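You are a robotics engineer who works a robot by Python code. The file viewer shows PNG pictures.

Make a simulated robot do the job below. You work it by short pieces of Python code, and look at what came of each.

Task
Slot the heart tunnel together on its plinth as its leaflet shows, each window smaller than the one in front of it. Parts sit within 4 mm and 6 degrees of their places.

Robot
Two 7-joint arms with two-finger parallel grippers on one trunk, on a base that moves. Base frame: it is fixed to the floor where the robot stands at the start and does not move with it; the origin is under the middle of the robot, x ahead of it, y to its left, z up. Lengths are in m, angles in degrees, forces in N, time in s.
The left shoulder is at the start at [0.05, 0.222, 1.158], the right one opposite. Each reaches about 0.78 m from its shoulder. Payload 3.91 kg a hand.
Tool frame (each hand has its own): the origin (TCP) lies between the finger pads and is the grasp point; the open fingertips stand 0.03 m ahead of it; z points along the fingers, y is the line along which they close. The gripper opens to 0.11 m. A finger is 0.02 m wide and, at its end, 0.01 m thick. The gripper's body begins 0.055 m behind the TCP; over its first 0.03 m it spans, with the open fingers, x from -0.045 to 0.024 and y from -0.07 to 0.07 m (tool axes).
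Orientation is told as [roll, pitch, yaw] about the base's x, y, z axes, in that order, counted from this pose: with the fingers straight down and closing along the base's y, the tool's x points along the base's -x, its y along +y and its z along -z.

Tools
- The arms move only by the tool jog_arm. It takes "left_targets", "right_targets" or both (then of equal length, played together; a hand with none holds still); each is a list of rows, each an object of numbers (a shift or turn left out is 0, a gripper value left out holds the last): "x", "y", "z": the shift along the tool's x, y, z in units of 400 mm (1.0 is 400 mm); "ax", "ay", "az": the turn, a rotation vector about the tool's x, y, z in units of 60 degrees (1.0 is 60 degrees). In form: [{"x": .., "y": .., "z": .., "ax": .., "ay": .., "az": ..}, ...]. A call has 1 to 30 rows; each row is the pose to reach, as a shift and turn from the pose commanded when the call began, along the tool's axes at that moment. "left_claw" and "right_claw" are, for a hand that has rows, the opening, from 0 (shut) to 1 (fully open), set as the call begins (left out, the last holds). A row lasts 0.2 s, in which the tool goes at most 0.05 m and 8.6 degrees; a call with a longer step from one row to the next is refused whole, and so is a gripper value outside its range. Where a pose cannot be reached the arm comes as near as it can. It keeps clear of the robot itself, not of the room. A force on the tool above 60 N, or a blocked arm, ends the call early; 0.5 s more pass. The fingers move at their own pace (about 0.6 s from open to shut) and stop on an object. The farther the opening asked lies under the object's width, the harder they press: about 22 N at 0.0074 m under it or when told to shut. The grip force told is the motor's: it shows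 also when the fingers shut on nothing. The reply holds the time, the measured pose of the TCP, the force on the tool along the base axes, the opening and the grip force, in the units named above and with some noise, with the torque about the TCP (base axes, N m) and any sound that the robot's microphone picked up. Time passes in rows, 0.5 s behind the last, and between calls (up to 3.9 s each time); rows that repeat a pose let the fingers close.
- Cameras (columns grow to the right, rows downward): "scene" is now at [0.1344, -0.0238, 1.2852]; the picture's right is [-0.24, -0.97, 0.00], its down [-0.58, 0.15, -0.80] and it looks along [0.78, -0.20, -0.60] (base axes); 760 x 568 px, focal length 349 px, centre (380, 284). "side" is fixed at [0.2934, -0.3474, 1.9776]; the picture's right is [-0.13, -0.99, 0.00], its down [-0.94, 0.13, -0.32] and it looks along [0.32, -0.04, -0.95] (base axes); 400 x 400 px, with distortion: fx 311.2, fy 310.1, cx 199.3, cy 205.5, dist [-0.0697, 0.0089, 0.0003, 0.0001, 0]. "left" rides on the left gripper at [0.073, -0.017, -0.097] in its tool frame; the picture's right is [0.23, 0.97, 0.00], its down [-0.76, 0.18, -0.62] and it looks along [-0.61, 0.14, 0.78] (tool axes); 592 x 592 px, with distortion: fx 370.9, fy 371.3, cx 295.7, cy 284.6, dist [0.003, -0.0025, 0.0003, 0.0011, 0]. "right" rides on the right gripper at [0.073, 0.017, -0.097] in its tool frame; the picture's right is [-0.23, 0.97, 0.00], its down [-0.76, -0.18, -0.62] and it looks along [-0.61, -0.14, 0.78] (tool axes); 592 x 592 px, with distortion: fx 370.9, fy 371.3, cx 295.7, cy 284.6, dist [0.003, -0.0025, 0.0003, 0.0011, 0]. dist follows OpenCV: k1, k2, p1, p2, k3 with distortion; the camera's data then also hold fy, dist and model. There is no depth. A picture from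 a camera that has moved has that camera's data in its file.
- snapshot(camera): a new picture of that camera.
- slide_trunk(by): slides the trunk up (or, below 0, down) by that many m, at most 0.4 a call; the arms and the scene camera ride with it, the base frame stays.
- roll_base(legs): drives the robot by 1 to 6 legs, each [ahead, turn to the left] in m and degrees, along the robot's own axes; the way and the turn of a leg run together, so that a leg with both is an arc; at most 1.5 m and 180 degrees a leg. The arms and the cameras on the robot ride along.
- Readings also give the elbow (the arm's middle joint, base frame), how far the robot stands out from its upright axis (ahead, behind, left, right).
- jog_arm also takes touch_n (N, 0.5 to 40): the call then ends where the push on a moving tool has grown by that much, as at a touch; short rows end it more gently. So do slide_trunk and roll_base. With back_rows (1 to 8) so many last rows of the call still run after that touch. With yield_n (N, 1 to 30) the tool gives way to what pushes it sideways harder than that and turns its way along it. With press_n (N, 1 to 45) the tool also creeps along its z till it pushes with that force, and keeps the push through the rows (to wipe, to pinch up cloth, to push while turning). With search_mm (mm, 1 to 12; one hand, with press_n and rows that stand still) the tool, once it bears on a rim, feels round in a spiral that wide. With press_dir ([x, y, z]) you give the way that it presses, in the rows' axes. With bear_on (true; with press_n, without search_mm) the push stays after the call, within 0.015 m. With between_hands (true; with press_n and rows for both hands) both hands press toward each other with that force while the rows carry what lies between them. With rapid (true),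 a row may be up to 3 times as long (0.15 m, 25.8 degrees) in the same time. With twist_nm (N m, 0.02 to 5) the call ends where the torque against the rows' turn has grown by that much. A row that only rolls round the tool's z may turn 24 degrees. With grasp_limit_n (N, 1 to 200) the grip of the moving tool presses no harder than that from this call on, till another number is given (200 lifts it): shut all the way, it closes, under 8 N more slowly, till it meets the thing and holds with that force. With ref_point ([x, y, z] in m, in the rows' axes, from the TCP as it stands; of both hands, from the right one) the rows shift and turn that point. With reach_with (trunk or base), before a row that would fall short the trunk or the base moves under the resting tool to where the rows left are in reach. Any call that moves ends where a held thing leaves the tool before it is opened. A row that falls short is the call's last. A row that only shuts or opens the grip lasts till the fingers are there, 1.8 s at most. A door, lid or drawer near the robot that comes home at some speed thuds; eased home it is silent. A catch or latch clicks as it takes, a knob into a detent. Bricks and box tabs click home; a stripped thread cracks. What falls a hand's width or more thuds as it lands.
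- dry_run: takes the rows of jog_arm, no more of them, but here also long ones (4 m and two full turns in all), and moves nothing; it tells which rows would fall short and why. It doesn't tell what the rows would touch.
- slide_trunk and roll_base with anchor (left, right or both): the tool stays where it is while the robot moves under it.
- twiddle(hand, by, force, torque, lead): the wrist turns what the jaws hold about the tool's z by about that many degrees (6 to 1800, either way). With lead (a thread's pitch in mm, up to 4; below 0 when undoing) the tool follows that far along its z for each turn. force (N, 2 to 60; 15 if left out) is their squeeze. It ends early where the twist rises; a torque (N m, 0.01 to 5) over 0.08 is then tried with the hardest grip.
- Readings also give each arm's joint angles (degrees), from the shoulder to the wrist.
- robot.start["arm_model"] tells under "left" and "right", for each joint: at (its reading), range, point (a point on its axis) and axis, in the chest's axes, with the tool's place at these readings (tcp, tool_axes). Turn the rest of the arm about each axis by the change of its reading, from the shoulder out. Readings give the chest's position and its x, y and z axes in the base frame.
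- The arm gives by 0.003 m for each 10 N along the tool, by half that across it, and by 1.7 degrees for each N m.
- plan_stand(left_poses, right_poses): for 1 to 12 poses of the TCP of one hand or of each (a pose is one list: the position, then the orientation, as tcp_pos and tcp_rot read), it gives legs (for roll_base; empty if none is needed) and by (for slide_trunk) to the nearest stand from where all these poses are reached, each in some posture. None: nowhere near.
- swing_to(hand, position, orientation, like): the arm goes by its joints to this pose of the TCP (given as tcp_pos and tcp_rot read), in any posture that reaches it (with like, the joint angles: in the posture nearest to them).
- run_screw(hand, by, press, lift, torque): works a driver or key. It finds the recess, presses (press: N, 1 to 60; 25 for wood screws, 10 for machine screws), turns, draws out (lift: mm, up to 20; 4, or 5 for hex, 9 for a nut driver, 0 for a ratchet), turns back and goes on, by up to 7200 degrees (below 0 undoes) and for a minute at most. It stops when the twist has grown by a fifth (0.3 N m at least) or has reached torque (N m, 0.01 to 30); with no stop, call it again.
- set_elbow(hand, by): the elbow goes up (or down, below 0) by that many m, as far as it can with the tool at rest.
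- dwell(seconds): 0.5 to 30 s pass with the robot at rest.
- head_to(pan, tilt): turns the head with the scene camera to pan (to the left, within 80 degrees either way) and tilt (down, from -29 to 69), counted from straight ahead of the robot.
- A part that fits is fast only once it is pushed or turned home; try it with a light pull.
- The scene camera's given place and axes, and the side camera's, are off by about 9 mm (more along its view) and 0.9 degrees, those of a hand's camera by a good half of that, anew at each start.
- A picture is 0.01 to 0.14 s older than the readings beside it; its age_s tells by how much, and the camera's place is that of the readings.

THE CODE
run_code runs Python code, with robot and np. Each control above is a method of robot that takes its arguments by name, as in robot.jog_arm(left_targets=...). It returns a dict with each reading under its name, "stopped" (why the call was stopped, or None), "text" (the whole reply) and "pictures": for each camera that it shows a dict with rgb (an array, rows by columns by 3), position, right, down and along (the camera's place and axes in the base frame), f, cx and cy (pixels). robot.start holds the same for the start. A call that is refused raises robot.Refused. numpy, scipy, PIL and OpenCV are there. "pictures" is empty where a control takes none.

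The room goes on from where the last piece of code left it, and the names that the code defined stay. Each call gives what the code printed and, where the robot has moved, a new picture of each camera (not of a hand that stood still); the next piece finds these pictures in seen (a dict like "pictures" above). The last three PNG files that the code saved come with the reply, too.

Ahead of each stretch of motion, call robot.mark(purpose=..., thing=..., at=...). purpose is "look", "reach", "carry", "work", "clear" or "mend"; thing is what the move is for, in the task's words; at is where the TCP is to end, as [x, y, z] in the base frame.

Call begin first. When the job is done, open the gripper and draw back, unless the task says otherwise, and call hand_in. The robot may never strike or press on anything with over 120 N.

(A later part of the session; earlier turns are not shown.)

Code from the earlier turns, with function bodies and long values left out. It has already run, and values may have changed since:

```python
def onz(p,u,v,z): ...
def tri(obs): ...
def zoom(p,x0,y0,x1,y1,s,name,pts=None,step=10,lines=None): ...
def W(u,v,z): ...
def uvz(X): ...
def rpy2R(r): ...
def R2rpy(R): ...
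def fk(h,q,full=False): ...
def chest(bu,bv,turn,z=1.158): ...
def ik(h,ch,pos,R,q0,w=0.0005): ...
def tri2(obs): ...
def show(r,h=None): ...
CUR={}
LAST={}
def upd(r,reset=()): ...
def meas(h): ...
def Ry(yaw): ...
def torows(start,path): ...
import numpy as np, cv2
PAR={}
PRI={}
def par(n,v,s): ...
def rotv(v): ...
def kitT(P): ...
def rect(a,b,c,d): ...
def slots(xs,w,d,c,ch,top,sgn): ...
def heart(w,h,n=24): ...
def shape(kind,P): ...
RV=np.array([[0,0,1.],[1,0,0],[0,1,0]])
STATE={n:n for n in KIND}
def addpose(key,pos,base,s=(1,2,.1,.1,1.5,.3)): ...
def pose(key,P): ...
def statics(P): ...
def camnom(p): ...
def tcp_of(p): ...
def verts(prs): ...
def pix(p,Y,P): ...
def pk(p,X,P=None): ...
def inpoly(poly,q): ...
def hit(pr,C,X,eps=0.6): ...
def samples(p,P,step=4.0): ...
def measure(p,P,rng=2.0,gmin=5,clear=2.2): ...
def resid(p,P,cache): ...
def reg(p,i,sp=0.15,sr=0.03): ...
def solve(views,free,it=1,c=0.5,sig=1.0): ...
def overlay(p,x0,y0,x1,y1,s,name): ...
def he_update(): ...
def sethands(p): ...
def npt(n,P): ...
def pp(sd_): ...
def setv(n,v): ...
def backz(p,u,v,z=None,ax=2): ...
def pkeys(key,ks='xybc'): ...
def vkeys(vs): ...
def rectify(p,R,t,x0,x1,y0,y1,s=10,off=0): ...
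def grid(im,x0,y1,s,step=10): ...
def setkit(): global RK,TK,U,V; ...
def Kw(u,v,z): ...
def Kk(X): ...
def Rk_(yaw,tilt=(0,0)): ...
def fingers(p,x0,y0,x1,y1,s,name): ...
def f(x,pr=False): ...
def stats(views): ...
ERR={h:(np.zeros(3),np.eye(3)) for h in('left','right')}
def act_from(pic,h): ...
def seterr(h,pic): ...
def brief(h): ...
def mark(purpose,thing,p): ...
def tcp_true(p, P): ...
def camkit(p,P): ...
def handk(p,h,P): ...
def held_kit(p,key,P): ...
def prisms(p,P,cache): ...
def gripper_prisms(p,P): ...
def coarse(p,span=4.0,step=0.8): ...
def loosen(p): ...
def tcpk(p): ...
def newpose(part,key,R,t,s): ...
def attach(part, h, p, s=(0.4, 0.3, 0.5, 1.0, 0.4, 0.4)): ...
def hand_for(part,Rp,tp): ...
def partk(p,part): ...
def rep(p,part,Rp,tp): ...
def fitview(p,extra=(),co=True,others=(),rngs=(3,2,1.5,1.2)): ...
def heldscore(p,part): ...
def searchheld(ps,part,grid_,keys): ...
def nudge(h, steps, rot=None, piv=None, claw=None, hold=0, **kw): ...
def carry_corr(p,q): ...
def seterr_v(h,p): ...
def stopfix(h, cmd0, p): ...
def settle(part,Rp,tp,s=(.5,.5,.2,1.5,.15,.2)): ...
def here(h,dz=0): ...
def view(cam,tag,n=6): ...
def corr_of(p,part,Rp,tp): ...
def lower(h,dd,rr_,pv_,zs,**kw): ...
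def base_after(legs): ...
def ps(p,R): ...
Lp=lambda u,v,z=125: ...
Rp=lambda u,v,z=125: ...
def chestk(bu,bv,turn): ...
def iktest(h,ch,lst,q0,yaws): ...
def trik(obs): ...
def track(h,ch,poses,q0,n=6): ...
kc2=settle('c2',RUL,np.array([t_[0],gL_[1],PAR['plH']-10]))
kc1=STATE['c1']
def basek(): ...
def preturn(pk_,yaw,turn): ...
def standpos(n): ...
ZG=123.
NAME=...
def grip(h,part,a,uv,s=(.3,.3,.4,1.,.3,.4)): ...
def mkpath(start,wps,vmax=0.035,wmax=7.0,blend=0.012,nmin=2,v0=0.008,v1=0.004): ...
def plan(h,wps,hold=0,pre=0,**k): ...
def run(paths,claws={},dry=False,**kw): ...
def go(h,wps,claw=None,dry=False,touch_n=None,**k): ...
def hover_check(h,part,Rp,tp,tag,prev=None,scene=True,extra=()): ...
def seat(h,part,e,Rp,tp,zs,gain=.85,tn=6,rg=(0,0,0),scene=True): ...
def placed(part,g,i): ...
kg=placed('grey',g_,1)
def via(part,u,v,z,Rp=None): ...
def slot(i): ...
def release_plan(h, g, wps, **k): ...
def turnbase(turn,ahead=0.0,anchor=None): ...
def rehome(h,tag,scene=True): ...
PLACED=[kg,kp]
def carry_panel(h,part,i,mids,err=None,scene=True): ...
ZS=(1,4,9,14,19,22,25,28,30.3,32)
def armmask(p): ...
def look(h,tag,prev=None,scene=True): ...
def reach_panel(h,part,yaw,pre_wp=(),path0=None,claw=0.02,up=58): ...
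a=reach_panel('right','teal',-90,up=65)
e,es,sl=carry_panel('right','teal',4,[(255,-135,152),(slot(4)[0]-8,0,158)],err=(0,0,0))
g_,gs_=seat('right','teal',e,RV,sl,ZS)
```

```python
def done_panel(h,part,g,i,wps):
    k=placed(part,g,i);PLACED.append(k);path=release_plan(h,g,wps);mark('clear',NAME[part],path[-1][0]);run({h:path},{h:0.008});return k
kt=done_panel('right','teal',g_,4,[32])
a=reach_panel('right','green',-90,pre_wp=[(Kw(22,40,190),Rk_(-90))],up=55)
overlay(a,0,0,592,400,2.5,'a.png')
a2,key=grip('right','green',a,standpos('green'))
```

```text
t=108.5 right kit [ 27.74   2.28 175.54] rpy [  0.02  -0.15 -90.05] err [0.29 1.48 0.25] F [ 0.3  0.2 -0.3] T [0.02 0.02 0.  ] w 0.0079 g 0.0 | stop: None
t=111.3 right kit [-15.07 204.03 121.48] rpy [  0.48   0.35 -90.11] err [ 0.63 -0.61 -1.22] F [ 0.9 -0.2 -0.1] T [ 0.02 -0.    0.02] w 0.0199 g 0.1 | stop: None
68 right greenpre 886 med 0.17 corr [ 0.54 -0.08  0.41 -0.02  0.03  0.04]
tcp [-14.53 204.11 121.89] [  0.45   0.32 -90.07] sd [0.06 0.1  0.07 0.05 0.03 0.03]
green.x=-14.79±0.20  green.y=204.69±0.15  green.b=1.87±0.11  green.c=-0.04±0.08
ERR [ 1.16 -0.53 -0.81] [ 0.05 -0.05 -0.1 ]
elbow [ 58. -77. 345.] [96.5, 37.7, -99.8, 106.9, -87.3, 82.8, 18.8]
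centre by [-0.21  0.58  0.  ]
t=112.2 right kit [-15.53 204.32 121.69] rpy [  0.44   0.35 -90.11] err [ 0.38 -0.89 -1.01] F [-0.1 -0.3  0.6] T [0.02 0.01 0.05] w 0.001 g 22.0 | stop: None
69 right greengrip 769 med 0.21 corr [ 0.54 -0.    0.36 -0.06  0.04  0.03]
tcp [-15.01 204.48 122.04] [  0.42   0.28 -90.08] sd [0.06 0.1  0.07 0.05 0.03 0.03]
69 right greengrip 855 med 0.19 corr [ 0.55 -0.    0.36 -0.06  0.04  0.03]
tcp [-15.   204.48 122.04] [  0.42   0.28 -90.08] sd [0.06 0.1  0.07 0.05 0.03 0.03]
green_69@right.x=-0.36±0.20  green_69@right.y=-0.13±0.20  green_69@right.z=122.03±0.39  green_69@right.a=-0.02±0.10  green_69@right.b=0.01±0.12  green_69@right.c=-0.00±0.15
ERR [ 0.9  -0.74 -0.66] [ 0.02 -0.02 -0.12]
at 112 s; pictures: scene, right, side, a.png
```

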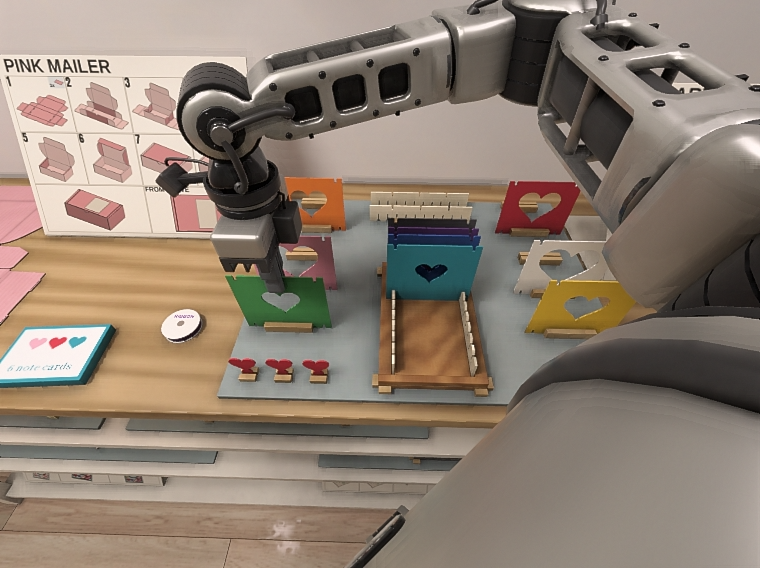

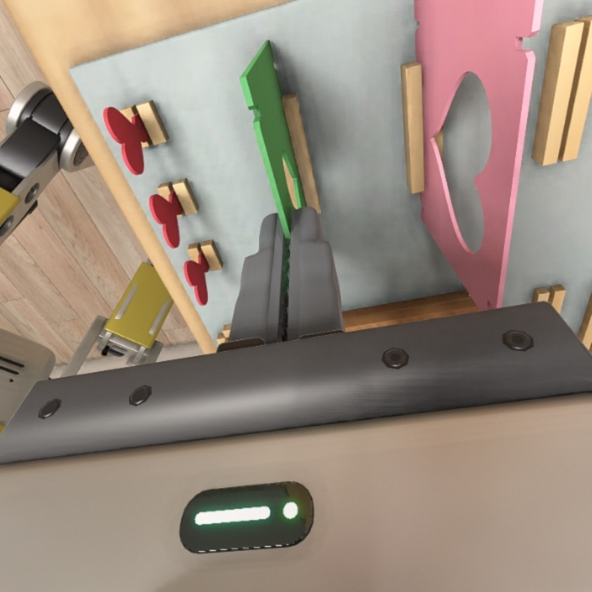

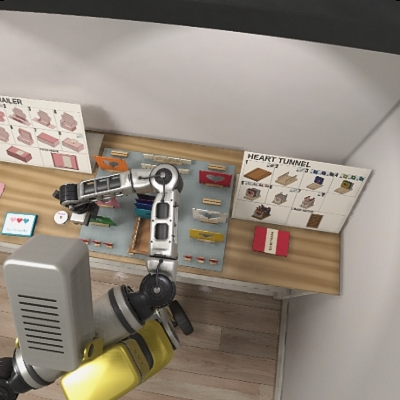

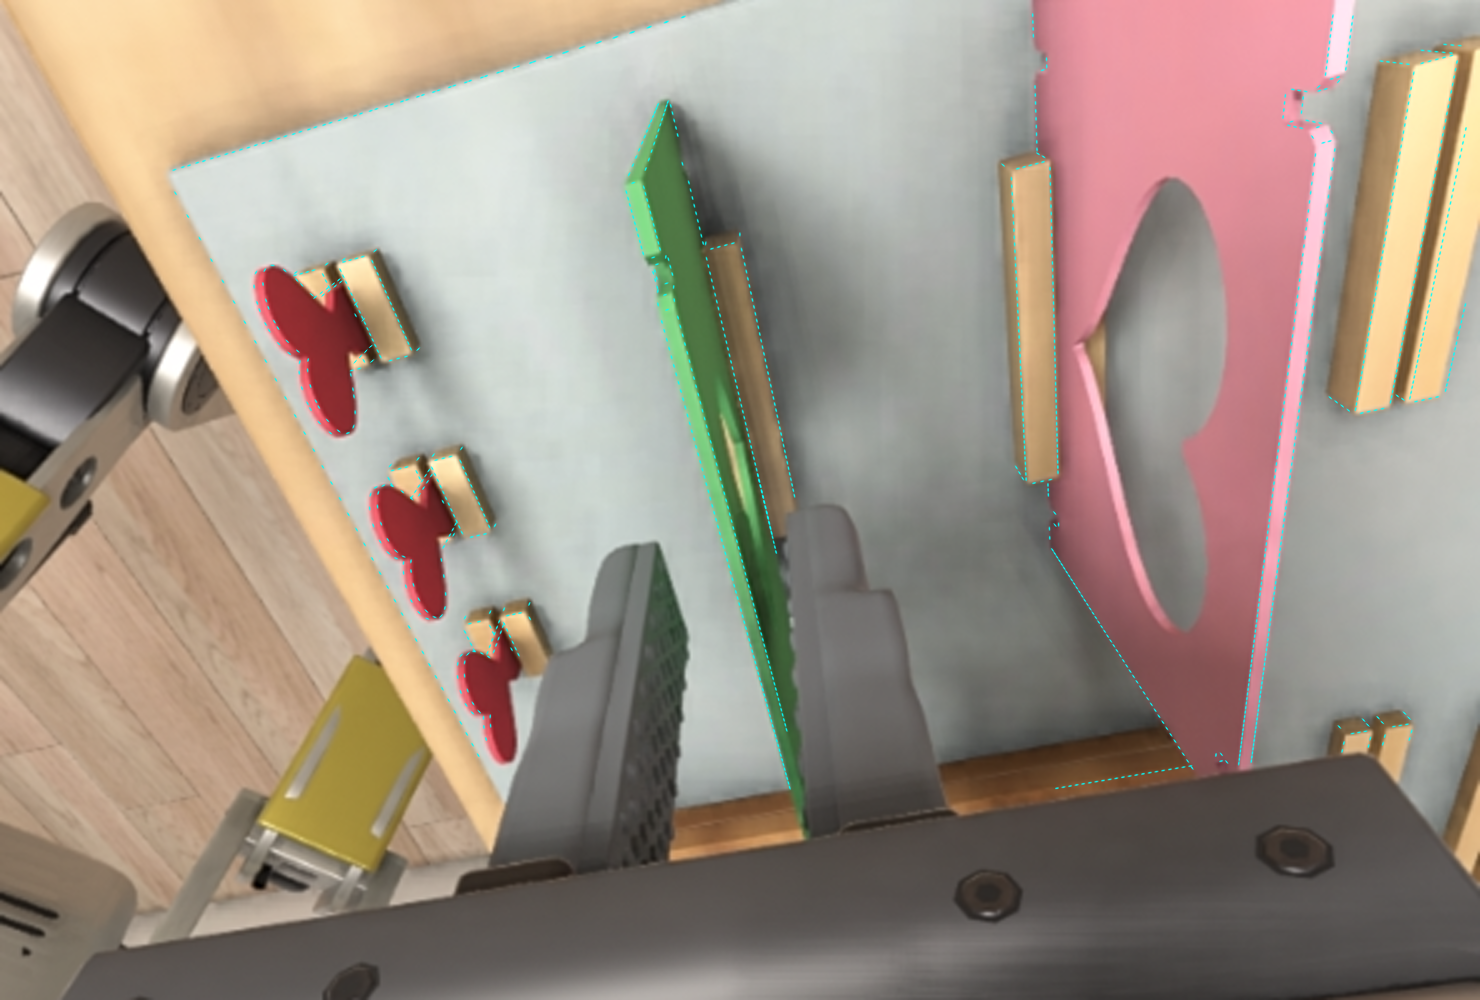

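```python
def carry_panel(h,part,i,mids,err=None,scene=True,top=88,lift=55):
    sl=slot(i);mark('carry',NAME[part],via(part,*sl)[0])
    ERR[h]=(ERR[h][0]*.3 if err is None else RK@np.array(err)/1000,ERR[h][1])
    wp=[here(h,lift)]+[via(part,*m) for m in mids]+[via(part,sl[0],sl[1],top),via(part,sl[0],sl[1],50)]
    path=plan(h,wp,v0=.0015,v1=.002,blend=.012 if top>80 else .007);t=robot.dry_run(**{h+'_targets':torows(CUR[h],path)})['text'];print(len(path),t)
    assert t.startswith('every row'),t
    run({h:path})
    e,es=hover_check(h,part,RV,sl,part+'hov',scene=scene,extra=sum([pkeys(k,'xyzabc') for k in PLACED[-3:]+[kc1,kc2]],[]));seterr_v(h,e)
    sl=slot(i);print('slot',sl);rep(e,part,RV,sl);return e,es,sl
e,es,sl=carry_panel('right','green',5,[(-6,110,68)],top=70,lift=62)
overlay(e,100,0,500,350,3,'a.png');overlay(es,360,190,510,400,5,'b.png')
```

```text
15 every row is in reach
t=115.5 right kit [  8.22  -0.24 172.4 ] rpy [  0.07  -0.13 -89.89] err [-1.4  -0.2   0.17] F [0.2 1.  0.4] T [0.01 0.01 0.  ] w 0.001 g 22.0 | stop: None
70 right greenhov 1534 med 0.19 corr [ 2.32 -1.08 -0.09  0.23  0.14 -0.15]
71 scene greenhov 1158 med 0.19 corr [-0.07 -0.03  0.04 -0.   -0.01 -0.01]
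tcp [ 10.75  -0.61 172.31] [ -0.13   0.05 -90.04] sd [0.08 0.15 0.09 0.06 0.03 0.02]
green_69@right.x=-0.46±0.18  green_69@right.y=-0.31±0.10  green_69@right.z=121.90±0.30  green_69@right.a=0.06±0.06  green_69@right.b=-0.03±0.12  green_69@right.c=0.04±0.12  purple_52.x=63.23±0.21  purple_52.y=0.23±0.19  purple_52.z=20.03±0.14  purple_52.a=0.02±0.10  purple_52.b=0.44±0.11  purple_52.c=-0.04±0.06  blue_60.x=45.44±0.13  blue_60.y=-0.22±0.30  blue_60.z=20.03±0.15  blue_60.a=-0.00±0.12  blue_60.b=0.79±0.08  blue_60.c=-0.04±0.08  teal_68.x=27.71±0.16  teal_68.y=0.52±0.29  teal_68.z=20.04±0.15  teal_68.a=-0.03±0.11  teal_68.b=0.35±0.09  teal_68.c=-0.06±0.08  c1_21.x=0.64±0.25  c1_21.y=-50.75±0.41  c1_21.z=10.10±0.19  c1_21.a=-0.77±0.72  c1_21.b=0.01±0.14  c1_21.c=-0.02±0.14  c2_32.x=0.80±0.16  c2_32.y=51.11±0.34  c2_32.z=10.09±0.19  c2_32.a=-1.09±0.59  c2_32.b=0.03±0.14  c2_32.c=-0.05±0.08
green greenhov origin-target [ 0.45 -0.92 30.38] rot [-0.27  0.19 -0.08]
ERR [ 1.13 -0.56  0.08] [-0.21  0.09 -0.16]
slot [ 9.7294  0.4346 20.027 ]
green greenhov origin-target [ 0.43 -1.4  30.38] rot [-0.27  0.19 -0.08]
at 116 s; pictures: scene, right, side, a.png, b.png
```

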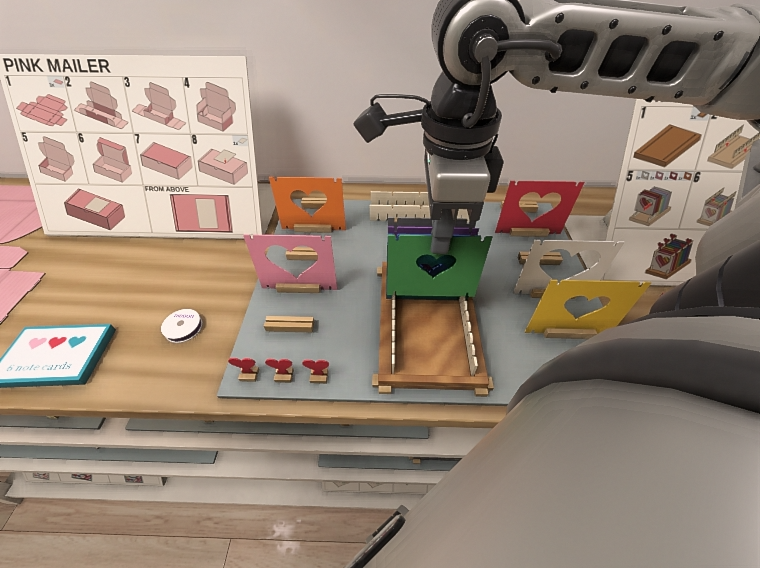

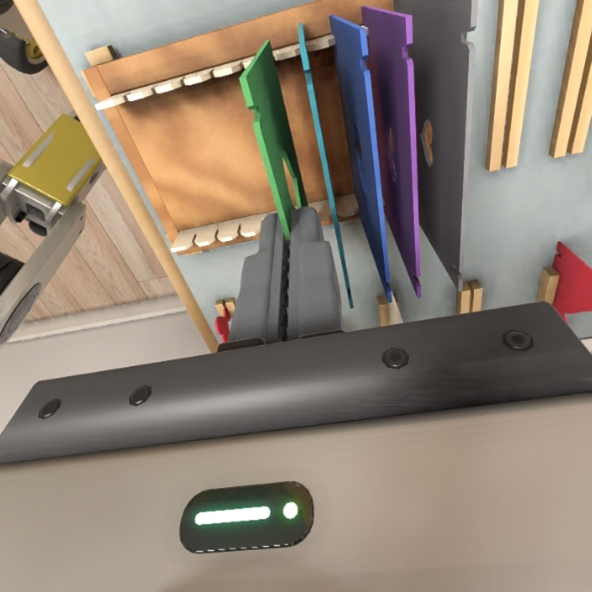

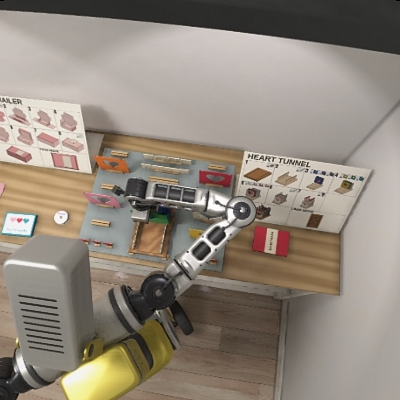

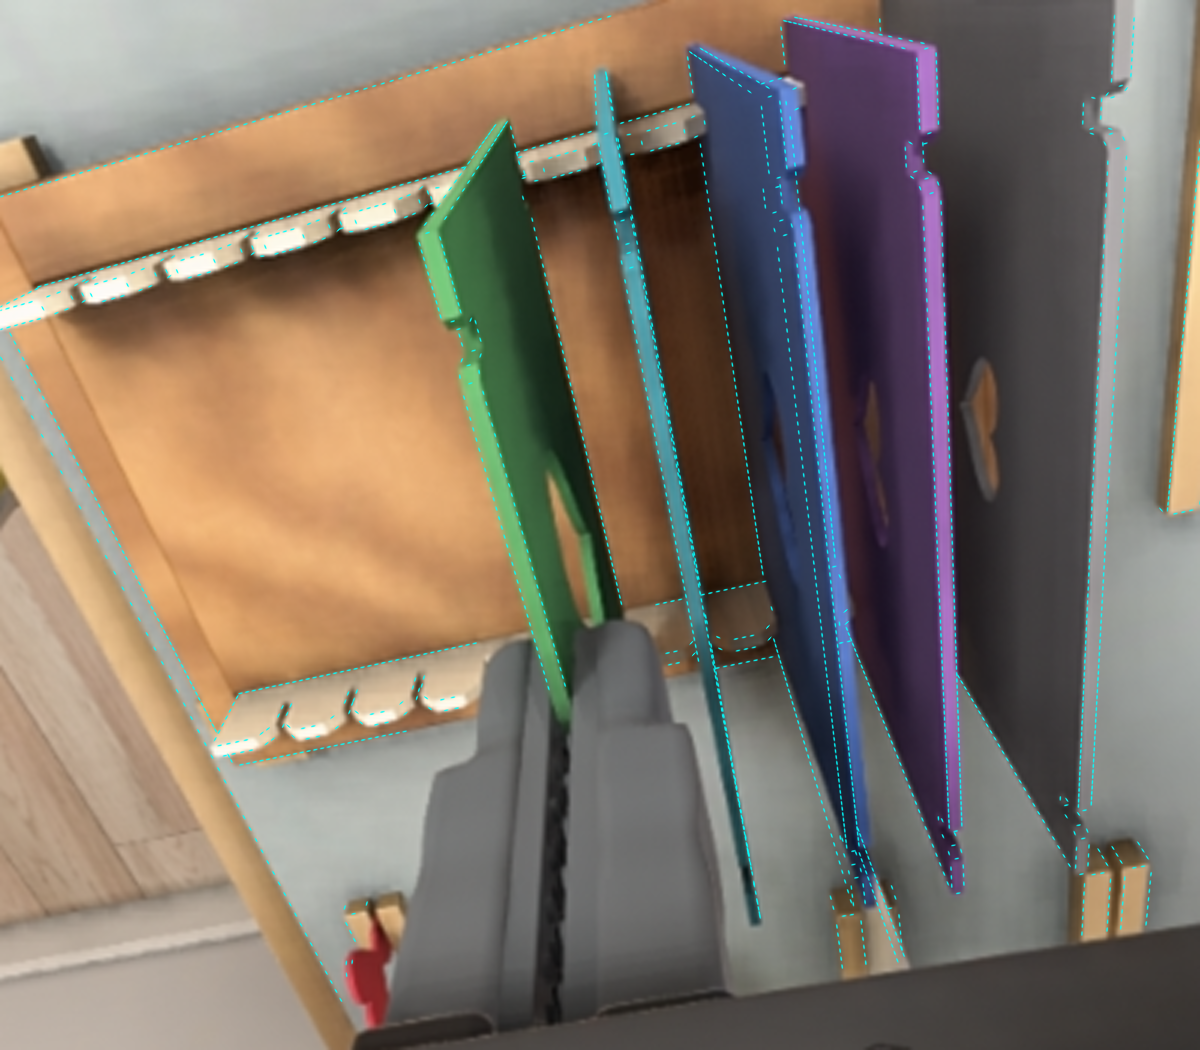

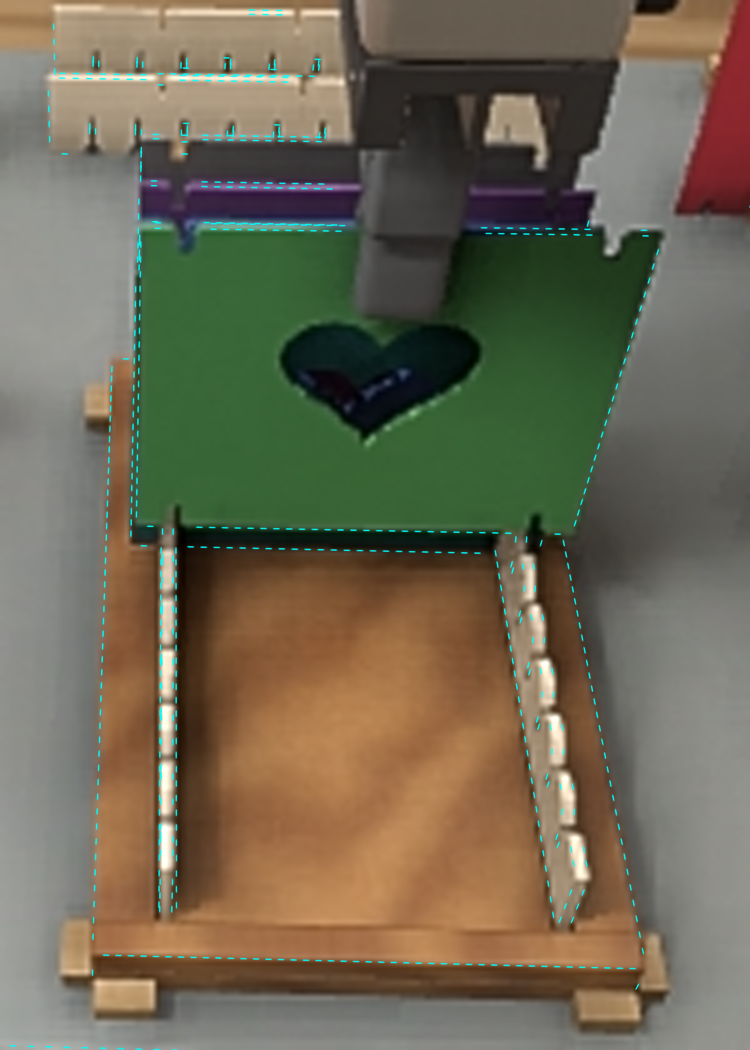

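```python
def leanfit(ps_,parts):
    for n in parts:
        k=STATE[n];o=searchheld(ps_,n,[(b,) for b in np.arange(-2.6,2.7,.15)],'b');PAR[k+'.b']=PRI[k+'.b']=float(o[0,1])
    print('lean',{n:round(PAR[STATE[n]+'.b'],2) for n in parts})
leanfit([e],['grey','purple','blue','teal'])
fitview(e,pkeys(key,'xyzabc')+sum([pkeys(k,'xyzabc') for k in PLACED[-3:]+[kc1,kc2]],[]),others=[es],co=False);sl=slot(5);rep(e,'green',RV,sl)
g_,gs_=seat('right','green',e,RV,sl,ZS,gain=.8)
overlay(g_,100,0,500,350,3,'a.png')
```

```text
lean {'grey': 1.9, 'purple': 0.4, 'blue': 1.9, 'teal': 0.4}
70 right greenhov 1605 med 0.19 corr [ 2.37 -1.12 -0.08  0.24  0.15 -0.15]
71 scene greenhov 1167 med 0.19 corr [-0.07 -0.04  0.06 -0.   -0.01 -0.01]
tcp [ 10.81  -0.63 172.31] [ -0.14   0.06 -90.04] sd [0.08 0.15 0.09 0.06 0.03 0.03]
green_69@right.x=-0.46±0.18  green_69@right.y=-0.31±0.10  green_69@right.z=121.91±0.30  green_69@right.a=0.06±0.06  green_69@right.b=-0.03±0.12  green_69@right.c=0.05±0.12  purple_52.x=63.14±0.24  purple_52.y=0.20±0.20  purple_52.z=20.02±0.14  purple_52.a=0.01±0.10  purple_52.b=0.52±0.13  purple_52.c=-0.05±0.06  blue_60.x=45.48±0.12  blue_60.y=0.20±0.19  blue_60.z=20.03±0.14  blue_60.a=-0.00±0.10  blue_60.b=1.89±0.07  blue_60.c=-0.05±0.06  teal_68.x=27.72±0.15  teal_68.y=0.51±0.29  teal_68.z=20.04±0.15  teal_68.a=-0.03±0.11  teal_68.b=0.38±0.09  teal_68.c=-0.06±0.08  c1_21.x=0.63±0.26  c1_21.y=-50.76±0.41  c1_21.z=10.10±0.20  c1_21.a=-0.77±0.72  c1_21.b=0.01±0.14  c1_21.c=-0.01±0.14  c2_32.x=0.82±0.16  c2_32.y=51.11±0.35  c2_32.z=10.09±0.19  c2_32.a=-1.08±0.59  c2_32.b=0.03±0.14  c2_32.c=-0.05±0.09
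green greenhov origin-target [ 0.45 -1.4  30.37] rot [-0.26  0.21 -0.08]
t=117.7 right kit [  9.14   1.54 141.75] rpy [  0.07  -0.09 -90.  ] err [-0.11  0.47  1.52] F [-0.3  0.   2.6] T [ 0.05  0.06 -0.01] w 0.001 g 22.0 | stop: None
72 right greenin 1453 med 0.38 corr [ 1.36 -1.41  0.33  0.42  0.32 -0.1 ]
73 scene greenin 1048 med 0.20 corr [-0.18 -0.22  0.3  -0.   -0.01  0.01]
tcp [ 10.85   0.58 142.08] [ -0.35   0.22 -90.09] sd [0.03 0.07 0.07 0.04 0.02 0.03]
green_69@right.x=-0.41±0.18  green_69@right.y=-0.14±0.14  green_69@right.z=122.01±0.33  green_69@right.a=-0.03±0.08  green_69@right.b=-0.02±0.12  green_69@right.c=0.01±0.14
green greenin origin-target [0.23 0.22 0.04] rot [-0.08  0.33 -0.1 ]
at 118 s; pictures: scene, right, side, a.png
```

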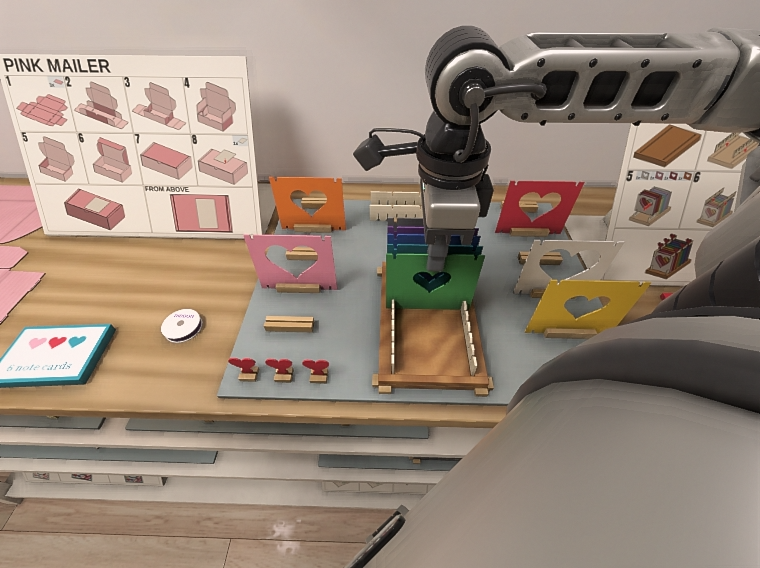

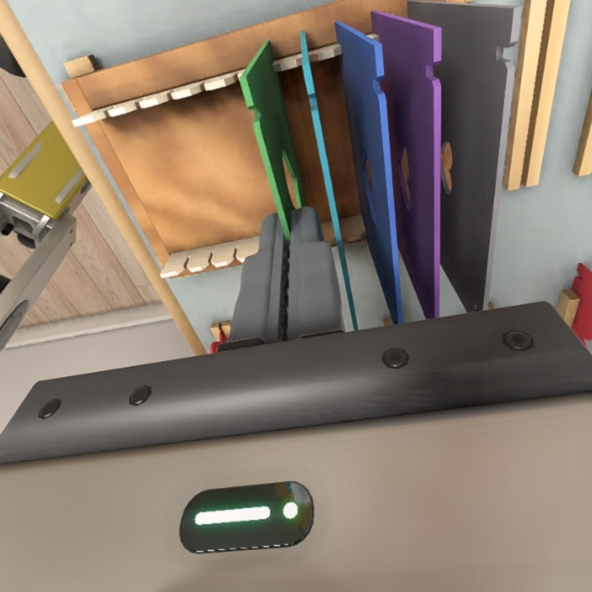

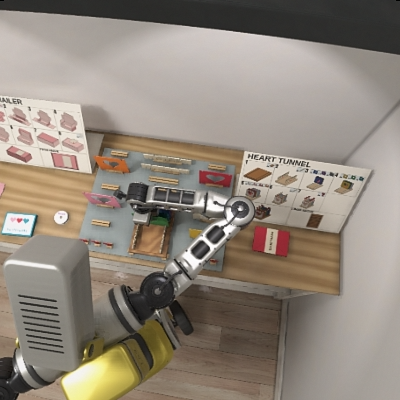

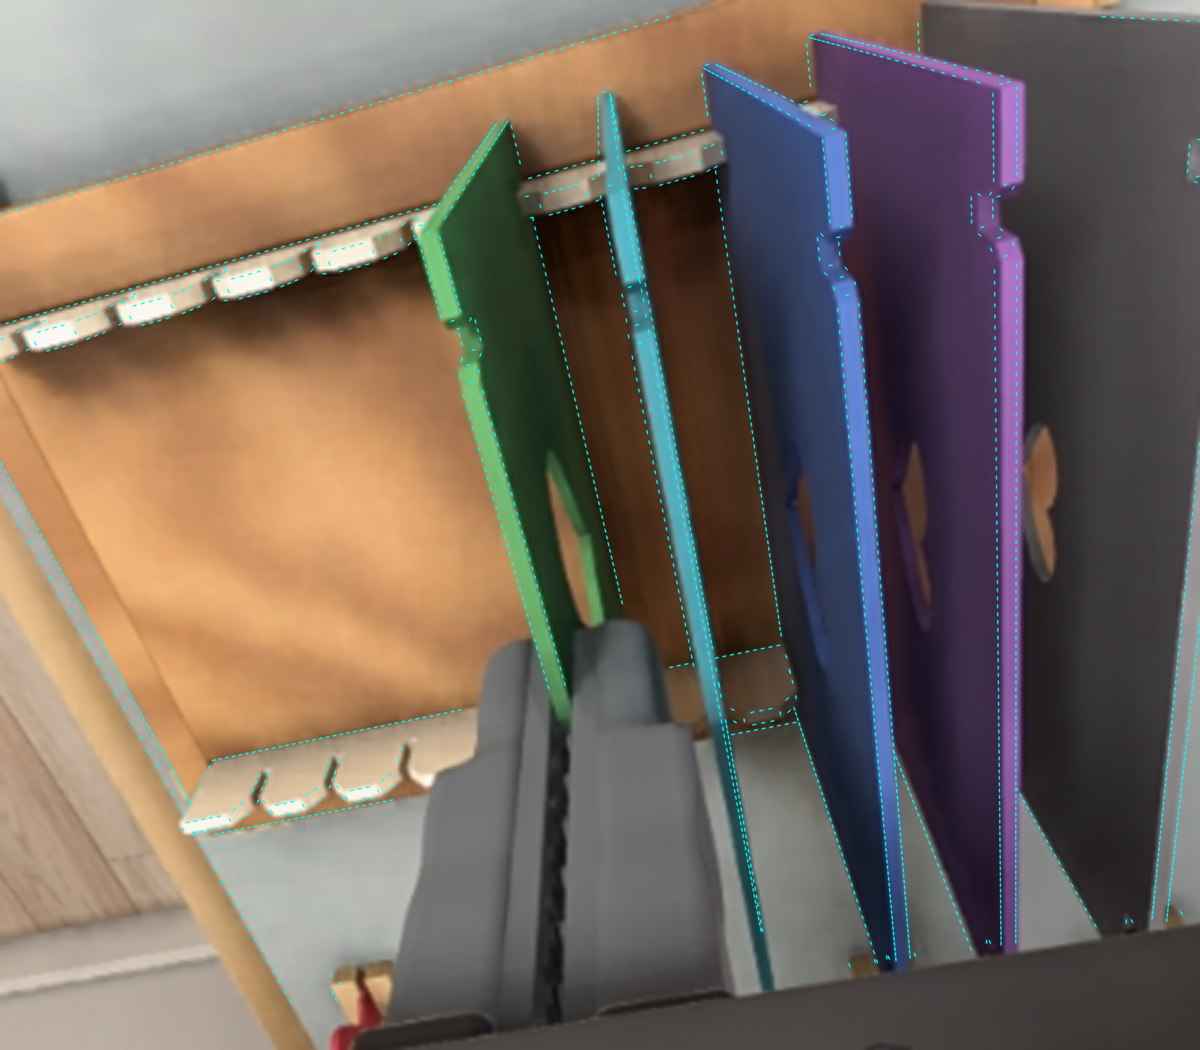

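```python
def done_panel(h,part,g,i,wps):
    k=placed(part,g,i);PLACED.append(k);path=release_plan(h,g,wps);mark('clear',NAME[part],path[-1][0]);run({h:path},{h:0.007});return k
done_panel('right','green',g_,5,[32])
ERR['right']=(ERR['right'][0],np.eye(3))
a=reach_panel('right','yellow',-90,pre_wp=[(Kw(5,-40,190),Rk_(-90))],up=55)
overlay(a,0,0,592,400,2,'a.png')
a2,key=grip('right','yellow',a,standpos('yellow'))
```

```text
t=119.3 right kit [  8.46   1.37 175.59] rpy [  0.08   0.04 -90.06] err [-0.79  0.3   2.01] F [ 0.7 -0.5 -0.4] T [-0.05 -0.   -0.04] w 0.008 g 0.1 | stop: None
t=121.8 right kit [ -16.89 -203.53  122.07] rpy [  0.04  -0.1  -90.03] err [-1.02  0.96 -0.63] F [ 0.6 -0.7  0.4] T [-0.03  0.   -0.04] w 0.0199 g 0.0 | stop: None
74 right yellowpre 807 med 0.19 corr [ 0.7  -0.84  0.41  0.03 -0.1  -0.01]
tcp [ -15.98 -204.13  122.48] [  0.13  -0.04 -90.05] sd [0.06 0.1  0.07 0.05 0.03 0.03]
yellow.x=-14.92±0.19  yellow.y=-205.14±0.18  yellow.b=1.98±0.10  yellow.c=-0.02±0.10
ERR [-0.11  0.36 -0.22] [-0.04 -0.13 -0.05]
elbow [-226. -406.  320.] [88.9, 131.3, -90.0, 138.8, -90.2, 88.9, -42.2]
centre by [ 1.24 -1.01  0.  ]
t=122.5 right kit [ -16.32 -204.51  123.12] rpy [  0.01  -0.05 -90.03] err [-1.69  0.99  0.42] F [ 0.4 -0.1 -0.4] T [-0.02 -0.02  0.01] w 0.001 g 21.9 | stop: None
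75 right yellowgrip 674 med 0.22 corr [ 1.18 -0.85 -0.54 -0.03 -0.14 -0.02]
tcp [ -14.94 -204.98  122.58] [  0.15  -0.04 -90.05] sd [0.06 0.1  0.07 0.05 0.03 0.03]
75 right yellowgrip 759 med 0.21 corr [ 1.19 -0.85 -0.54 -0.03 -0.14 -0.02]
tcp [ -14.94 -204.99  122.58] [  0.15  -0.04 -90.05] sd [0.06 0.1  0.07 0.05 0.03 0.03]
yellow_75@right.x=-0.50±0.22  yellow_75@right.y=0.04±0.20  yellow_75@right.z=122.55±0.39  yellow_75@right.a=-0.06±0.10  yellow_75@right.b=0.25±0.13  yellow_75@right.c=0.11±0.15
ERR [-0.31  0.52 -0.12] [-0.04 -0.15 -0.05]
at 123 s; pictures: scene, right, side, a.png
```

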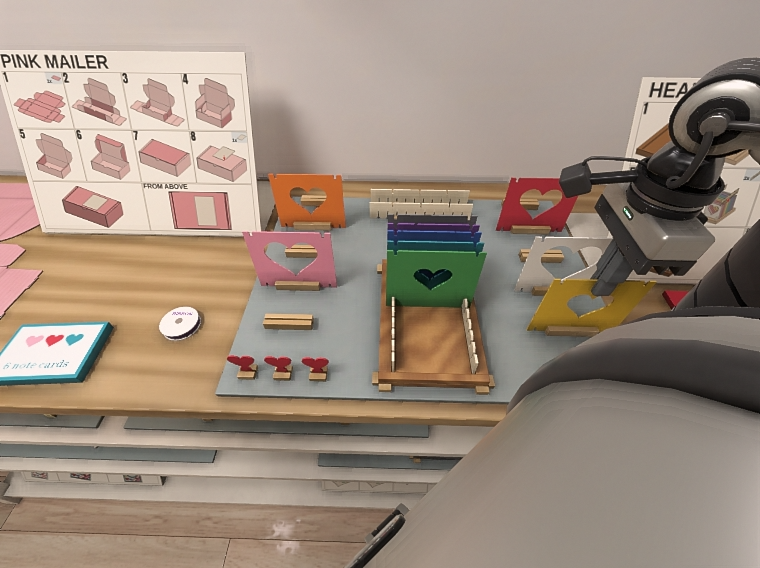

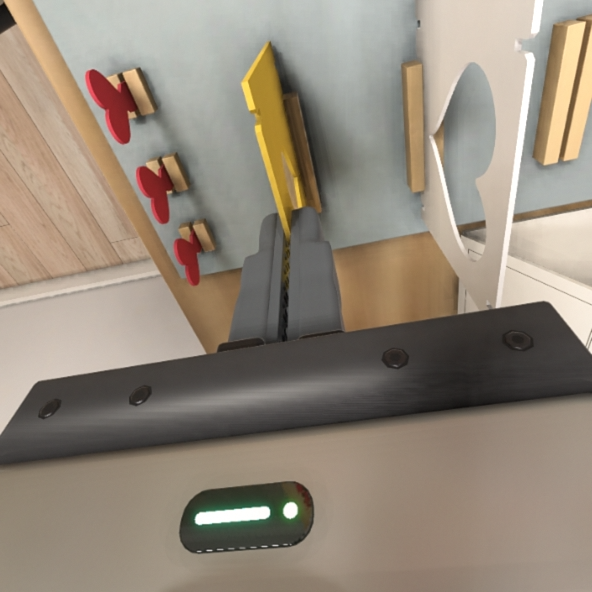

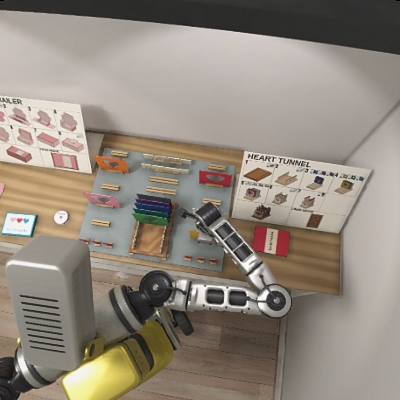

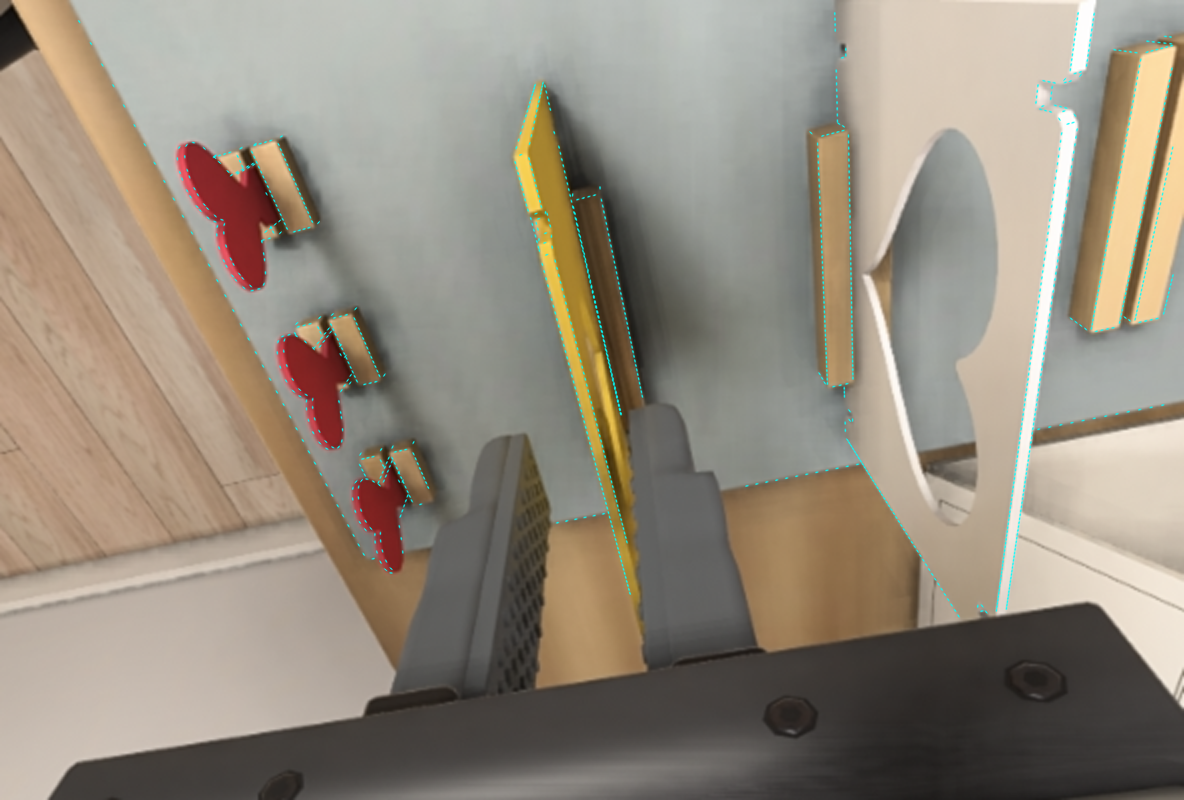

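```python
def placed_names(): return [k.split('_')[0] for k in PLACED]
def full_fit(e,es,part,nlast=10):
    coarse(e);fitq=[e]+([es] if es else [])
    for rng in(3,2):
        for q in fitq: measure(q,PAR,rng)
        solve(fitq,vkeys(fitq),c=rng/3)
    names=placed_names()[-nlast:]
    vis=[n for n in names if np.sum(e['all']['name']==n)>25]
    leanfit([e],vis)
    ex=(pkeys(STATE[part],'xyzabc') if part else [])+sum([pkeys(STATE[n],'xyzabc') for n in vis],[])+pkeys(kc1,'xyzabc')+pkeys(kc2,'xyzabc')
    for rng in(2,1.5,1.2):
        for q in fitq: measure(q,PAR,rng)
        sd=solve(fitq,vkeys(fitq)+ex,c=rng/3)
    stats(fitq);R,t=tcpk(e);print('tcp',t.round(2),R2rpy(R).round(2))
    if part: pp({k:sd[k] for k in pkeys(STATE[part],'xyzabc')})
    print('placed',{n:np.array([PAR[STATE[n]+'.'+k] for k in 'xyzb']).round(2).tolist() for n in vis})
def hover_check(h,part,Rp,tp,tag,prev=None,scene=True,extra=()):
    e,es=look(h,tag,prev,scene);full_fit(e,es,part);return e,es
def seat(h,part,e,Rp,tp,zs,gain=.85,tn=6,rg=(0,0,0),scene=True):
    dd,rr_,pv_=corr_of(e,part,Rp,tp)
    r,cmd=lower(h,dd*gain,rr_*np.array(rg),pv_,zs,touch_n=tn)
    g,gs=look(h,part+'in',e,scene);full_fit(g,gs,part);rep(g,part,Rp,tp)
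    if r['stopped']: stopfix(h,cmd,g)
    return g,gs
e,es,sl=carry_panel('right','yellow',6,[(-11,-120,68)],top=70,lift=62,err=(.8,0,0))
overlay(e,100,0,560,350,3,'a.png');overlay(es,360,190,510,400,5,'b.png')
```

```text
15 every row is in reach
t=125.8 right kit [ -9.77   1.7  172.04] rpy [ -0.36  -0.06 -90.06] err [-0.79  0.16 -0.5 ] F [ 0.8 -0.8 -0.8] T [ 0.02  0.01 -0.02] w 0.001 g 22.9 | stop: None
lean {'grey': 1.9, 'purple': 0.55, 'blue': 1.9, 'teal': 0.25, 'green': 0.4}
76 right yellowhov 1687 med 0.16 corr [ 0.5  -0.62 -0.13  0.06 -0.09  0.01]
77 scene yellowhov 1115 med 0.20 corr [-0.04 -0.05  0.11 -0.01 -0.02 -0.  ]
tcp [ -9.11   1.26 171.91] [ -0.29   0.03 -90.06]
yellow_75@right.x=-0.59±0.21  yellow_75@right.y=-0.16±0.10  yellow_75@right.z=122.57±0.29  yellow_75@right.a=0.03±0.06  yellow_75@right.b=0.20±0.13  yellow_75@right.c=0.14±0.13
placed {'grey': [80.98, 0.33, 20.01, 1.37], 'purple': [62.9, 0.38, 20.02, 0.18], 'blue': [45.22, 0.48, 20.03, 1.44], 'teal': [27.54, 0.5, 20.02, -0.11], 'green': [9.38, 0.62, 20.03, -0.07]}
ERR [-0.13 -0.29 -0.63] [ 0.27  0.08 -0.22]
slot [-8.5333  0.709  20.027 ]
yellow yellowhov origin-target [-1.36  0.02 29.32] rot [ 0.27  0.32 -0.19]
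at 126 s; pictures: scene, right, side, a.png, b.png
```

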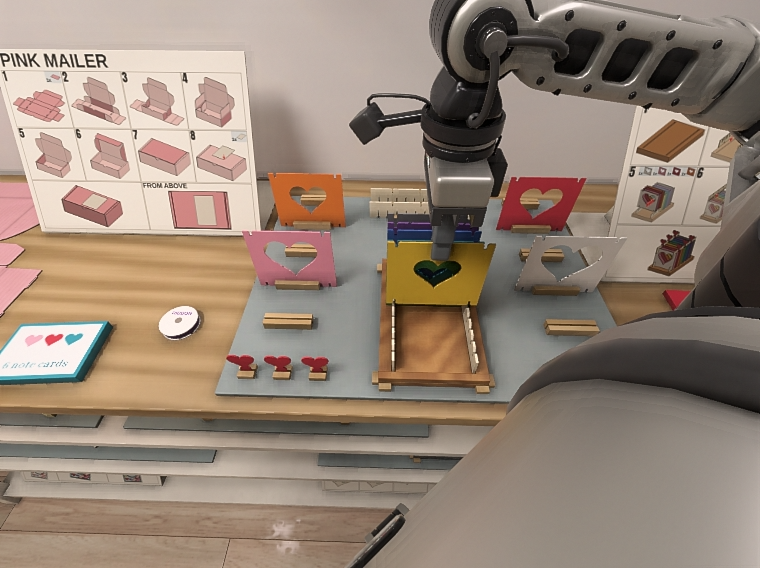

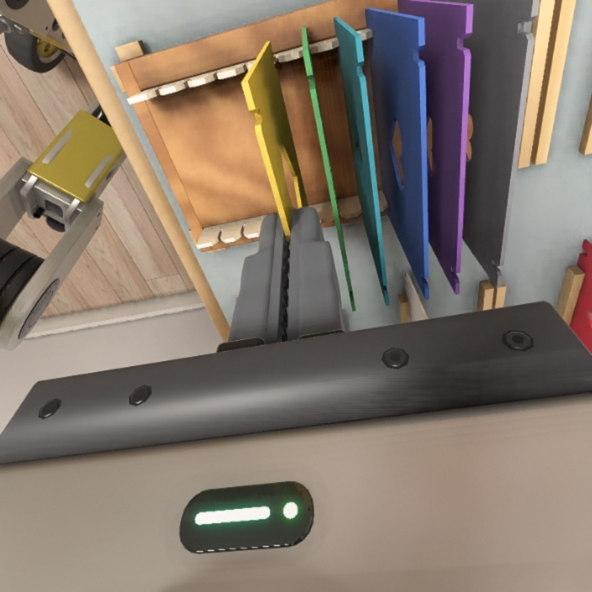

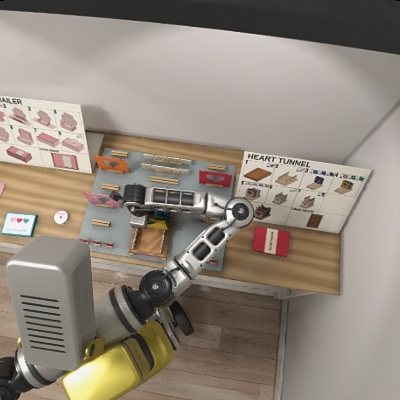

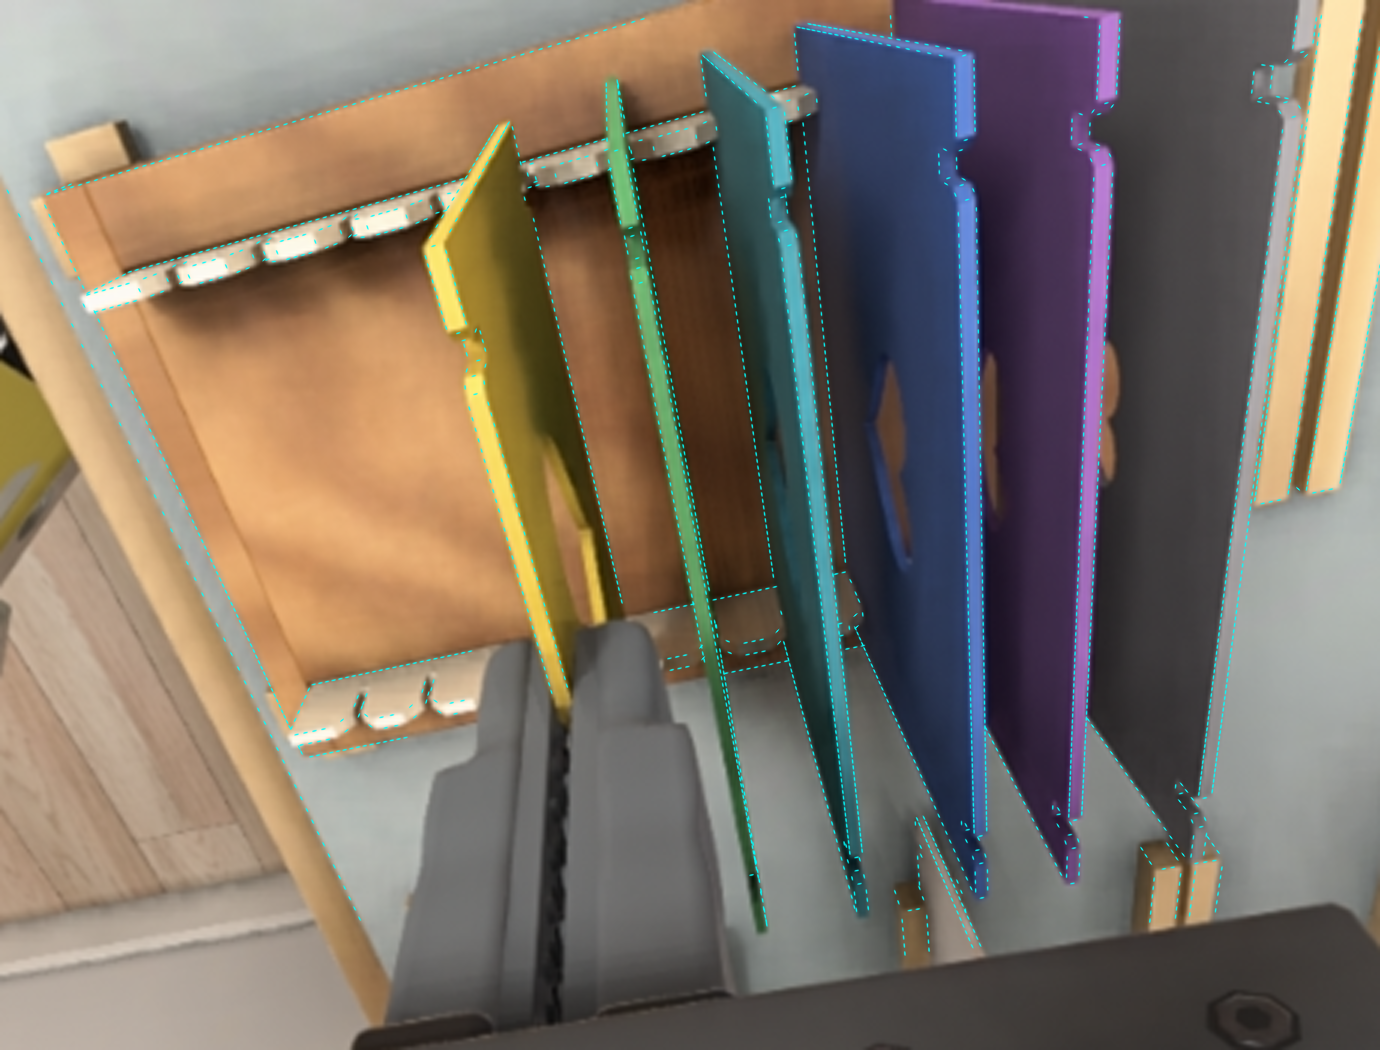

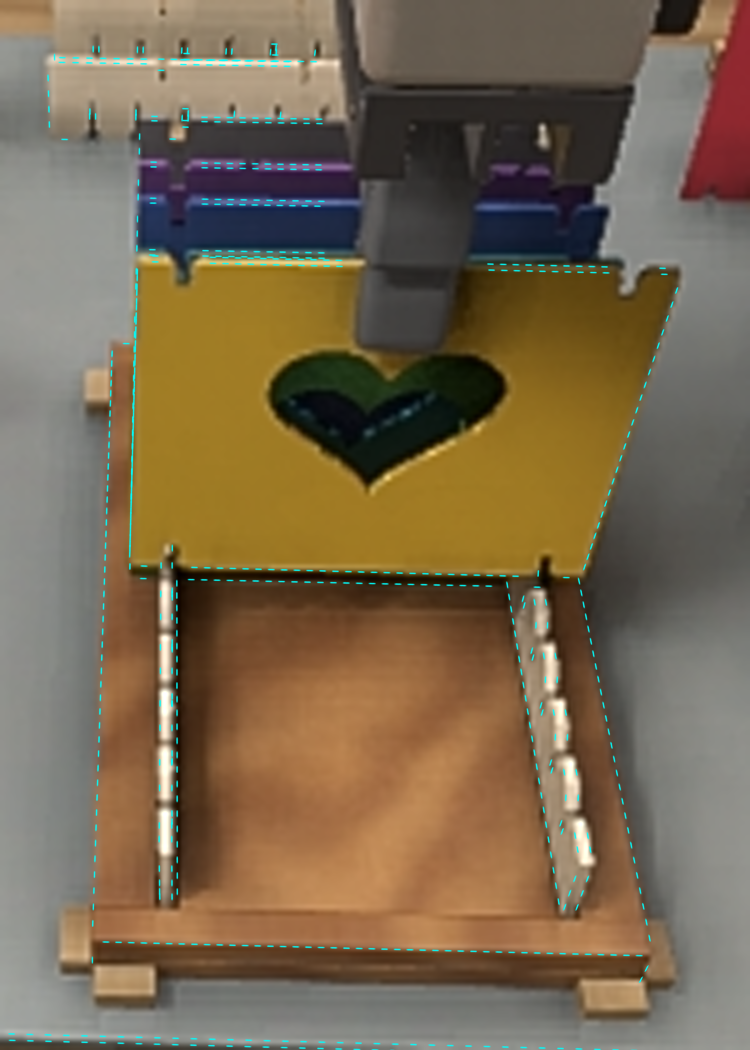

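```python
import inspect
g_,gs_=seat('right','yellow',e,RV,sl,ZS)
```

```text
t=128.5 right kit [ -6.78   1.46 144.28] rpy [ -0.33  -0.17 -90.07] err [-0.13 -0.29 -0.63] F [ 0.1 -0.3  1. ] T [0.03 0.04 0.  ] w 0.001 g 21.8 | stop: stopped in row 10 (right hand): the force on the tool changed by as much as was asked; the commanded pose now lies on the row's line, as far along as the tool got
    ["stopped in row 10 (right hand): the force on the tool changed by as much as was asked; the commanded pose now lies on the row's line, as far along as the tool got"]
lean {'grey': 1.45, 'purple': 0.1, 'blue': 1.45, 'teal': -0.2, 'green': -0.05}
78 right yellowin 1526 med 0.17 corr [-0.57  0.25 -1.35  0.18 -0.04  0.05]
79 scene yellowin 1037 med 0.20 corr [-0.05 -0.04  0.05 -0.01 -0.01  0.  ]
tcp [ -7.4    1.53 142.93] [ -0.34   0.01 -90.01]
yellow_75@right.x=-0.54±0.21  yellow_75@right.y=-0.15±0.19  yellow_75@right.z=122.54±0.34  yellow_75@right.a=0.05±0.10  yellow_75@right.b=0.24±0.13  yellow_75@right.c=0.11±0.15
placed {'grey': [80.98, 0.39, 20.0, 1.55], 'purple': [63.0, 0.5, 20.02, 0.15], 'blue': [45.24, 0.53, 20.02, 1.49], 'teal': [27.53, 0.49, 20.02, -0.11], 'green': [9.28, 0.52, 20.03, -0.02]}
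yellow yellowin origin-target [0.25 0.31 0.37] rot [ 0.29  0.39 -0.13]
at 129 s; pictures: scene, right, side
```

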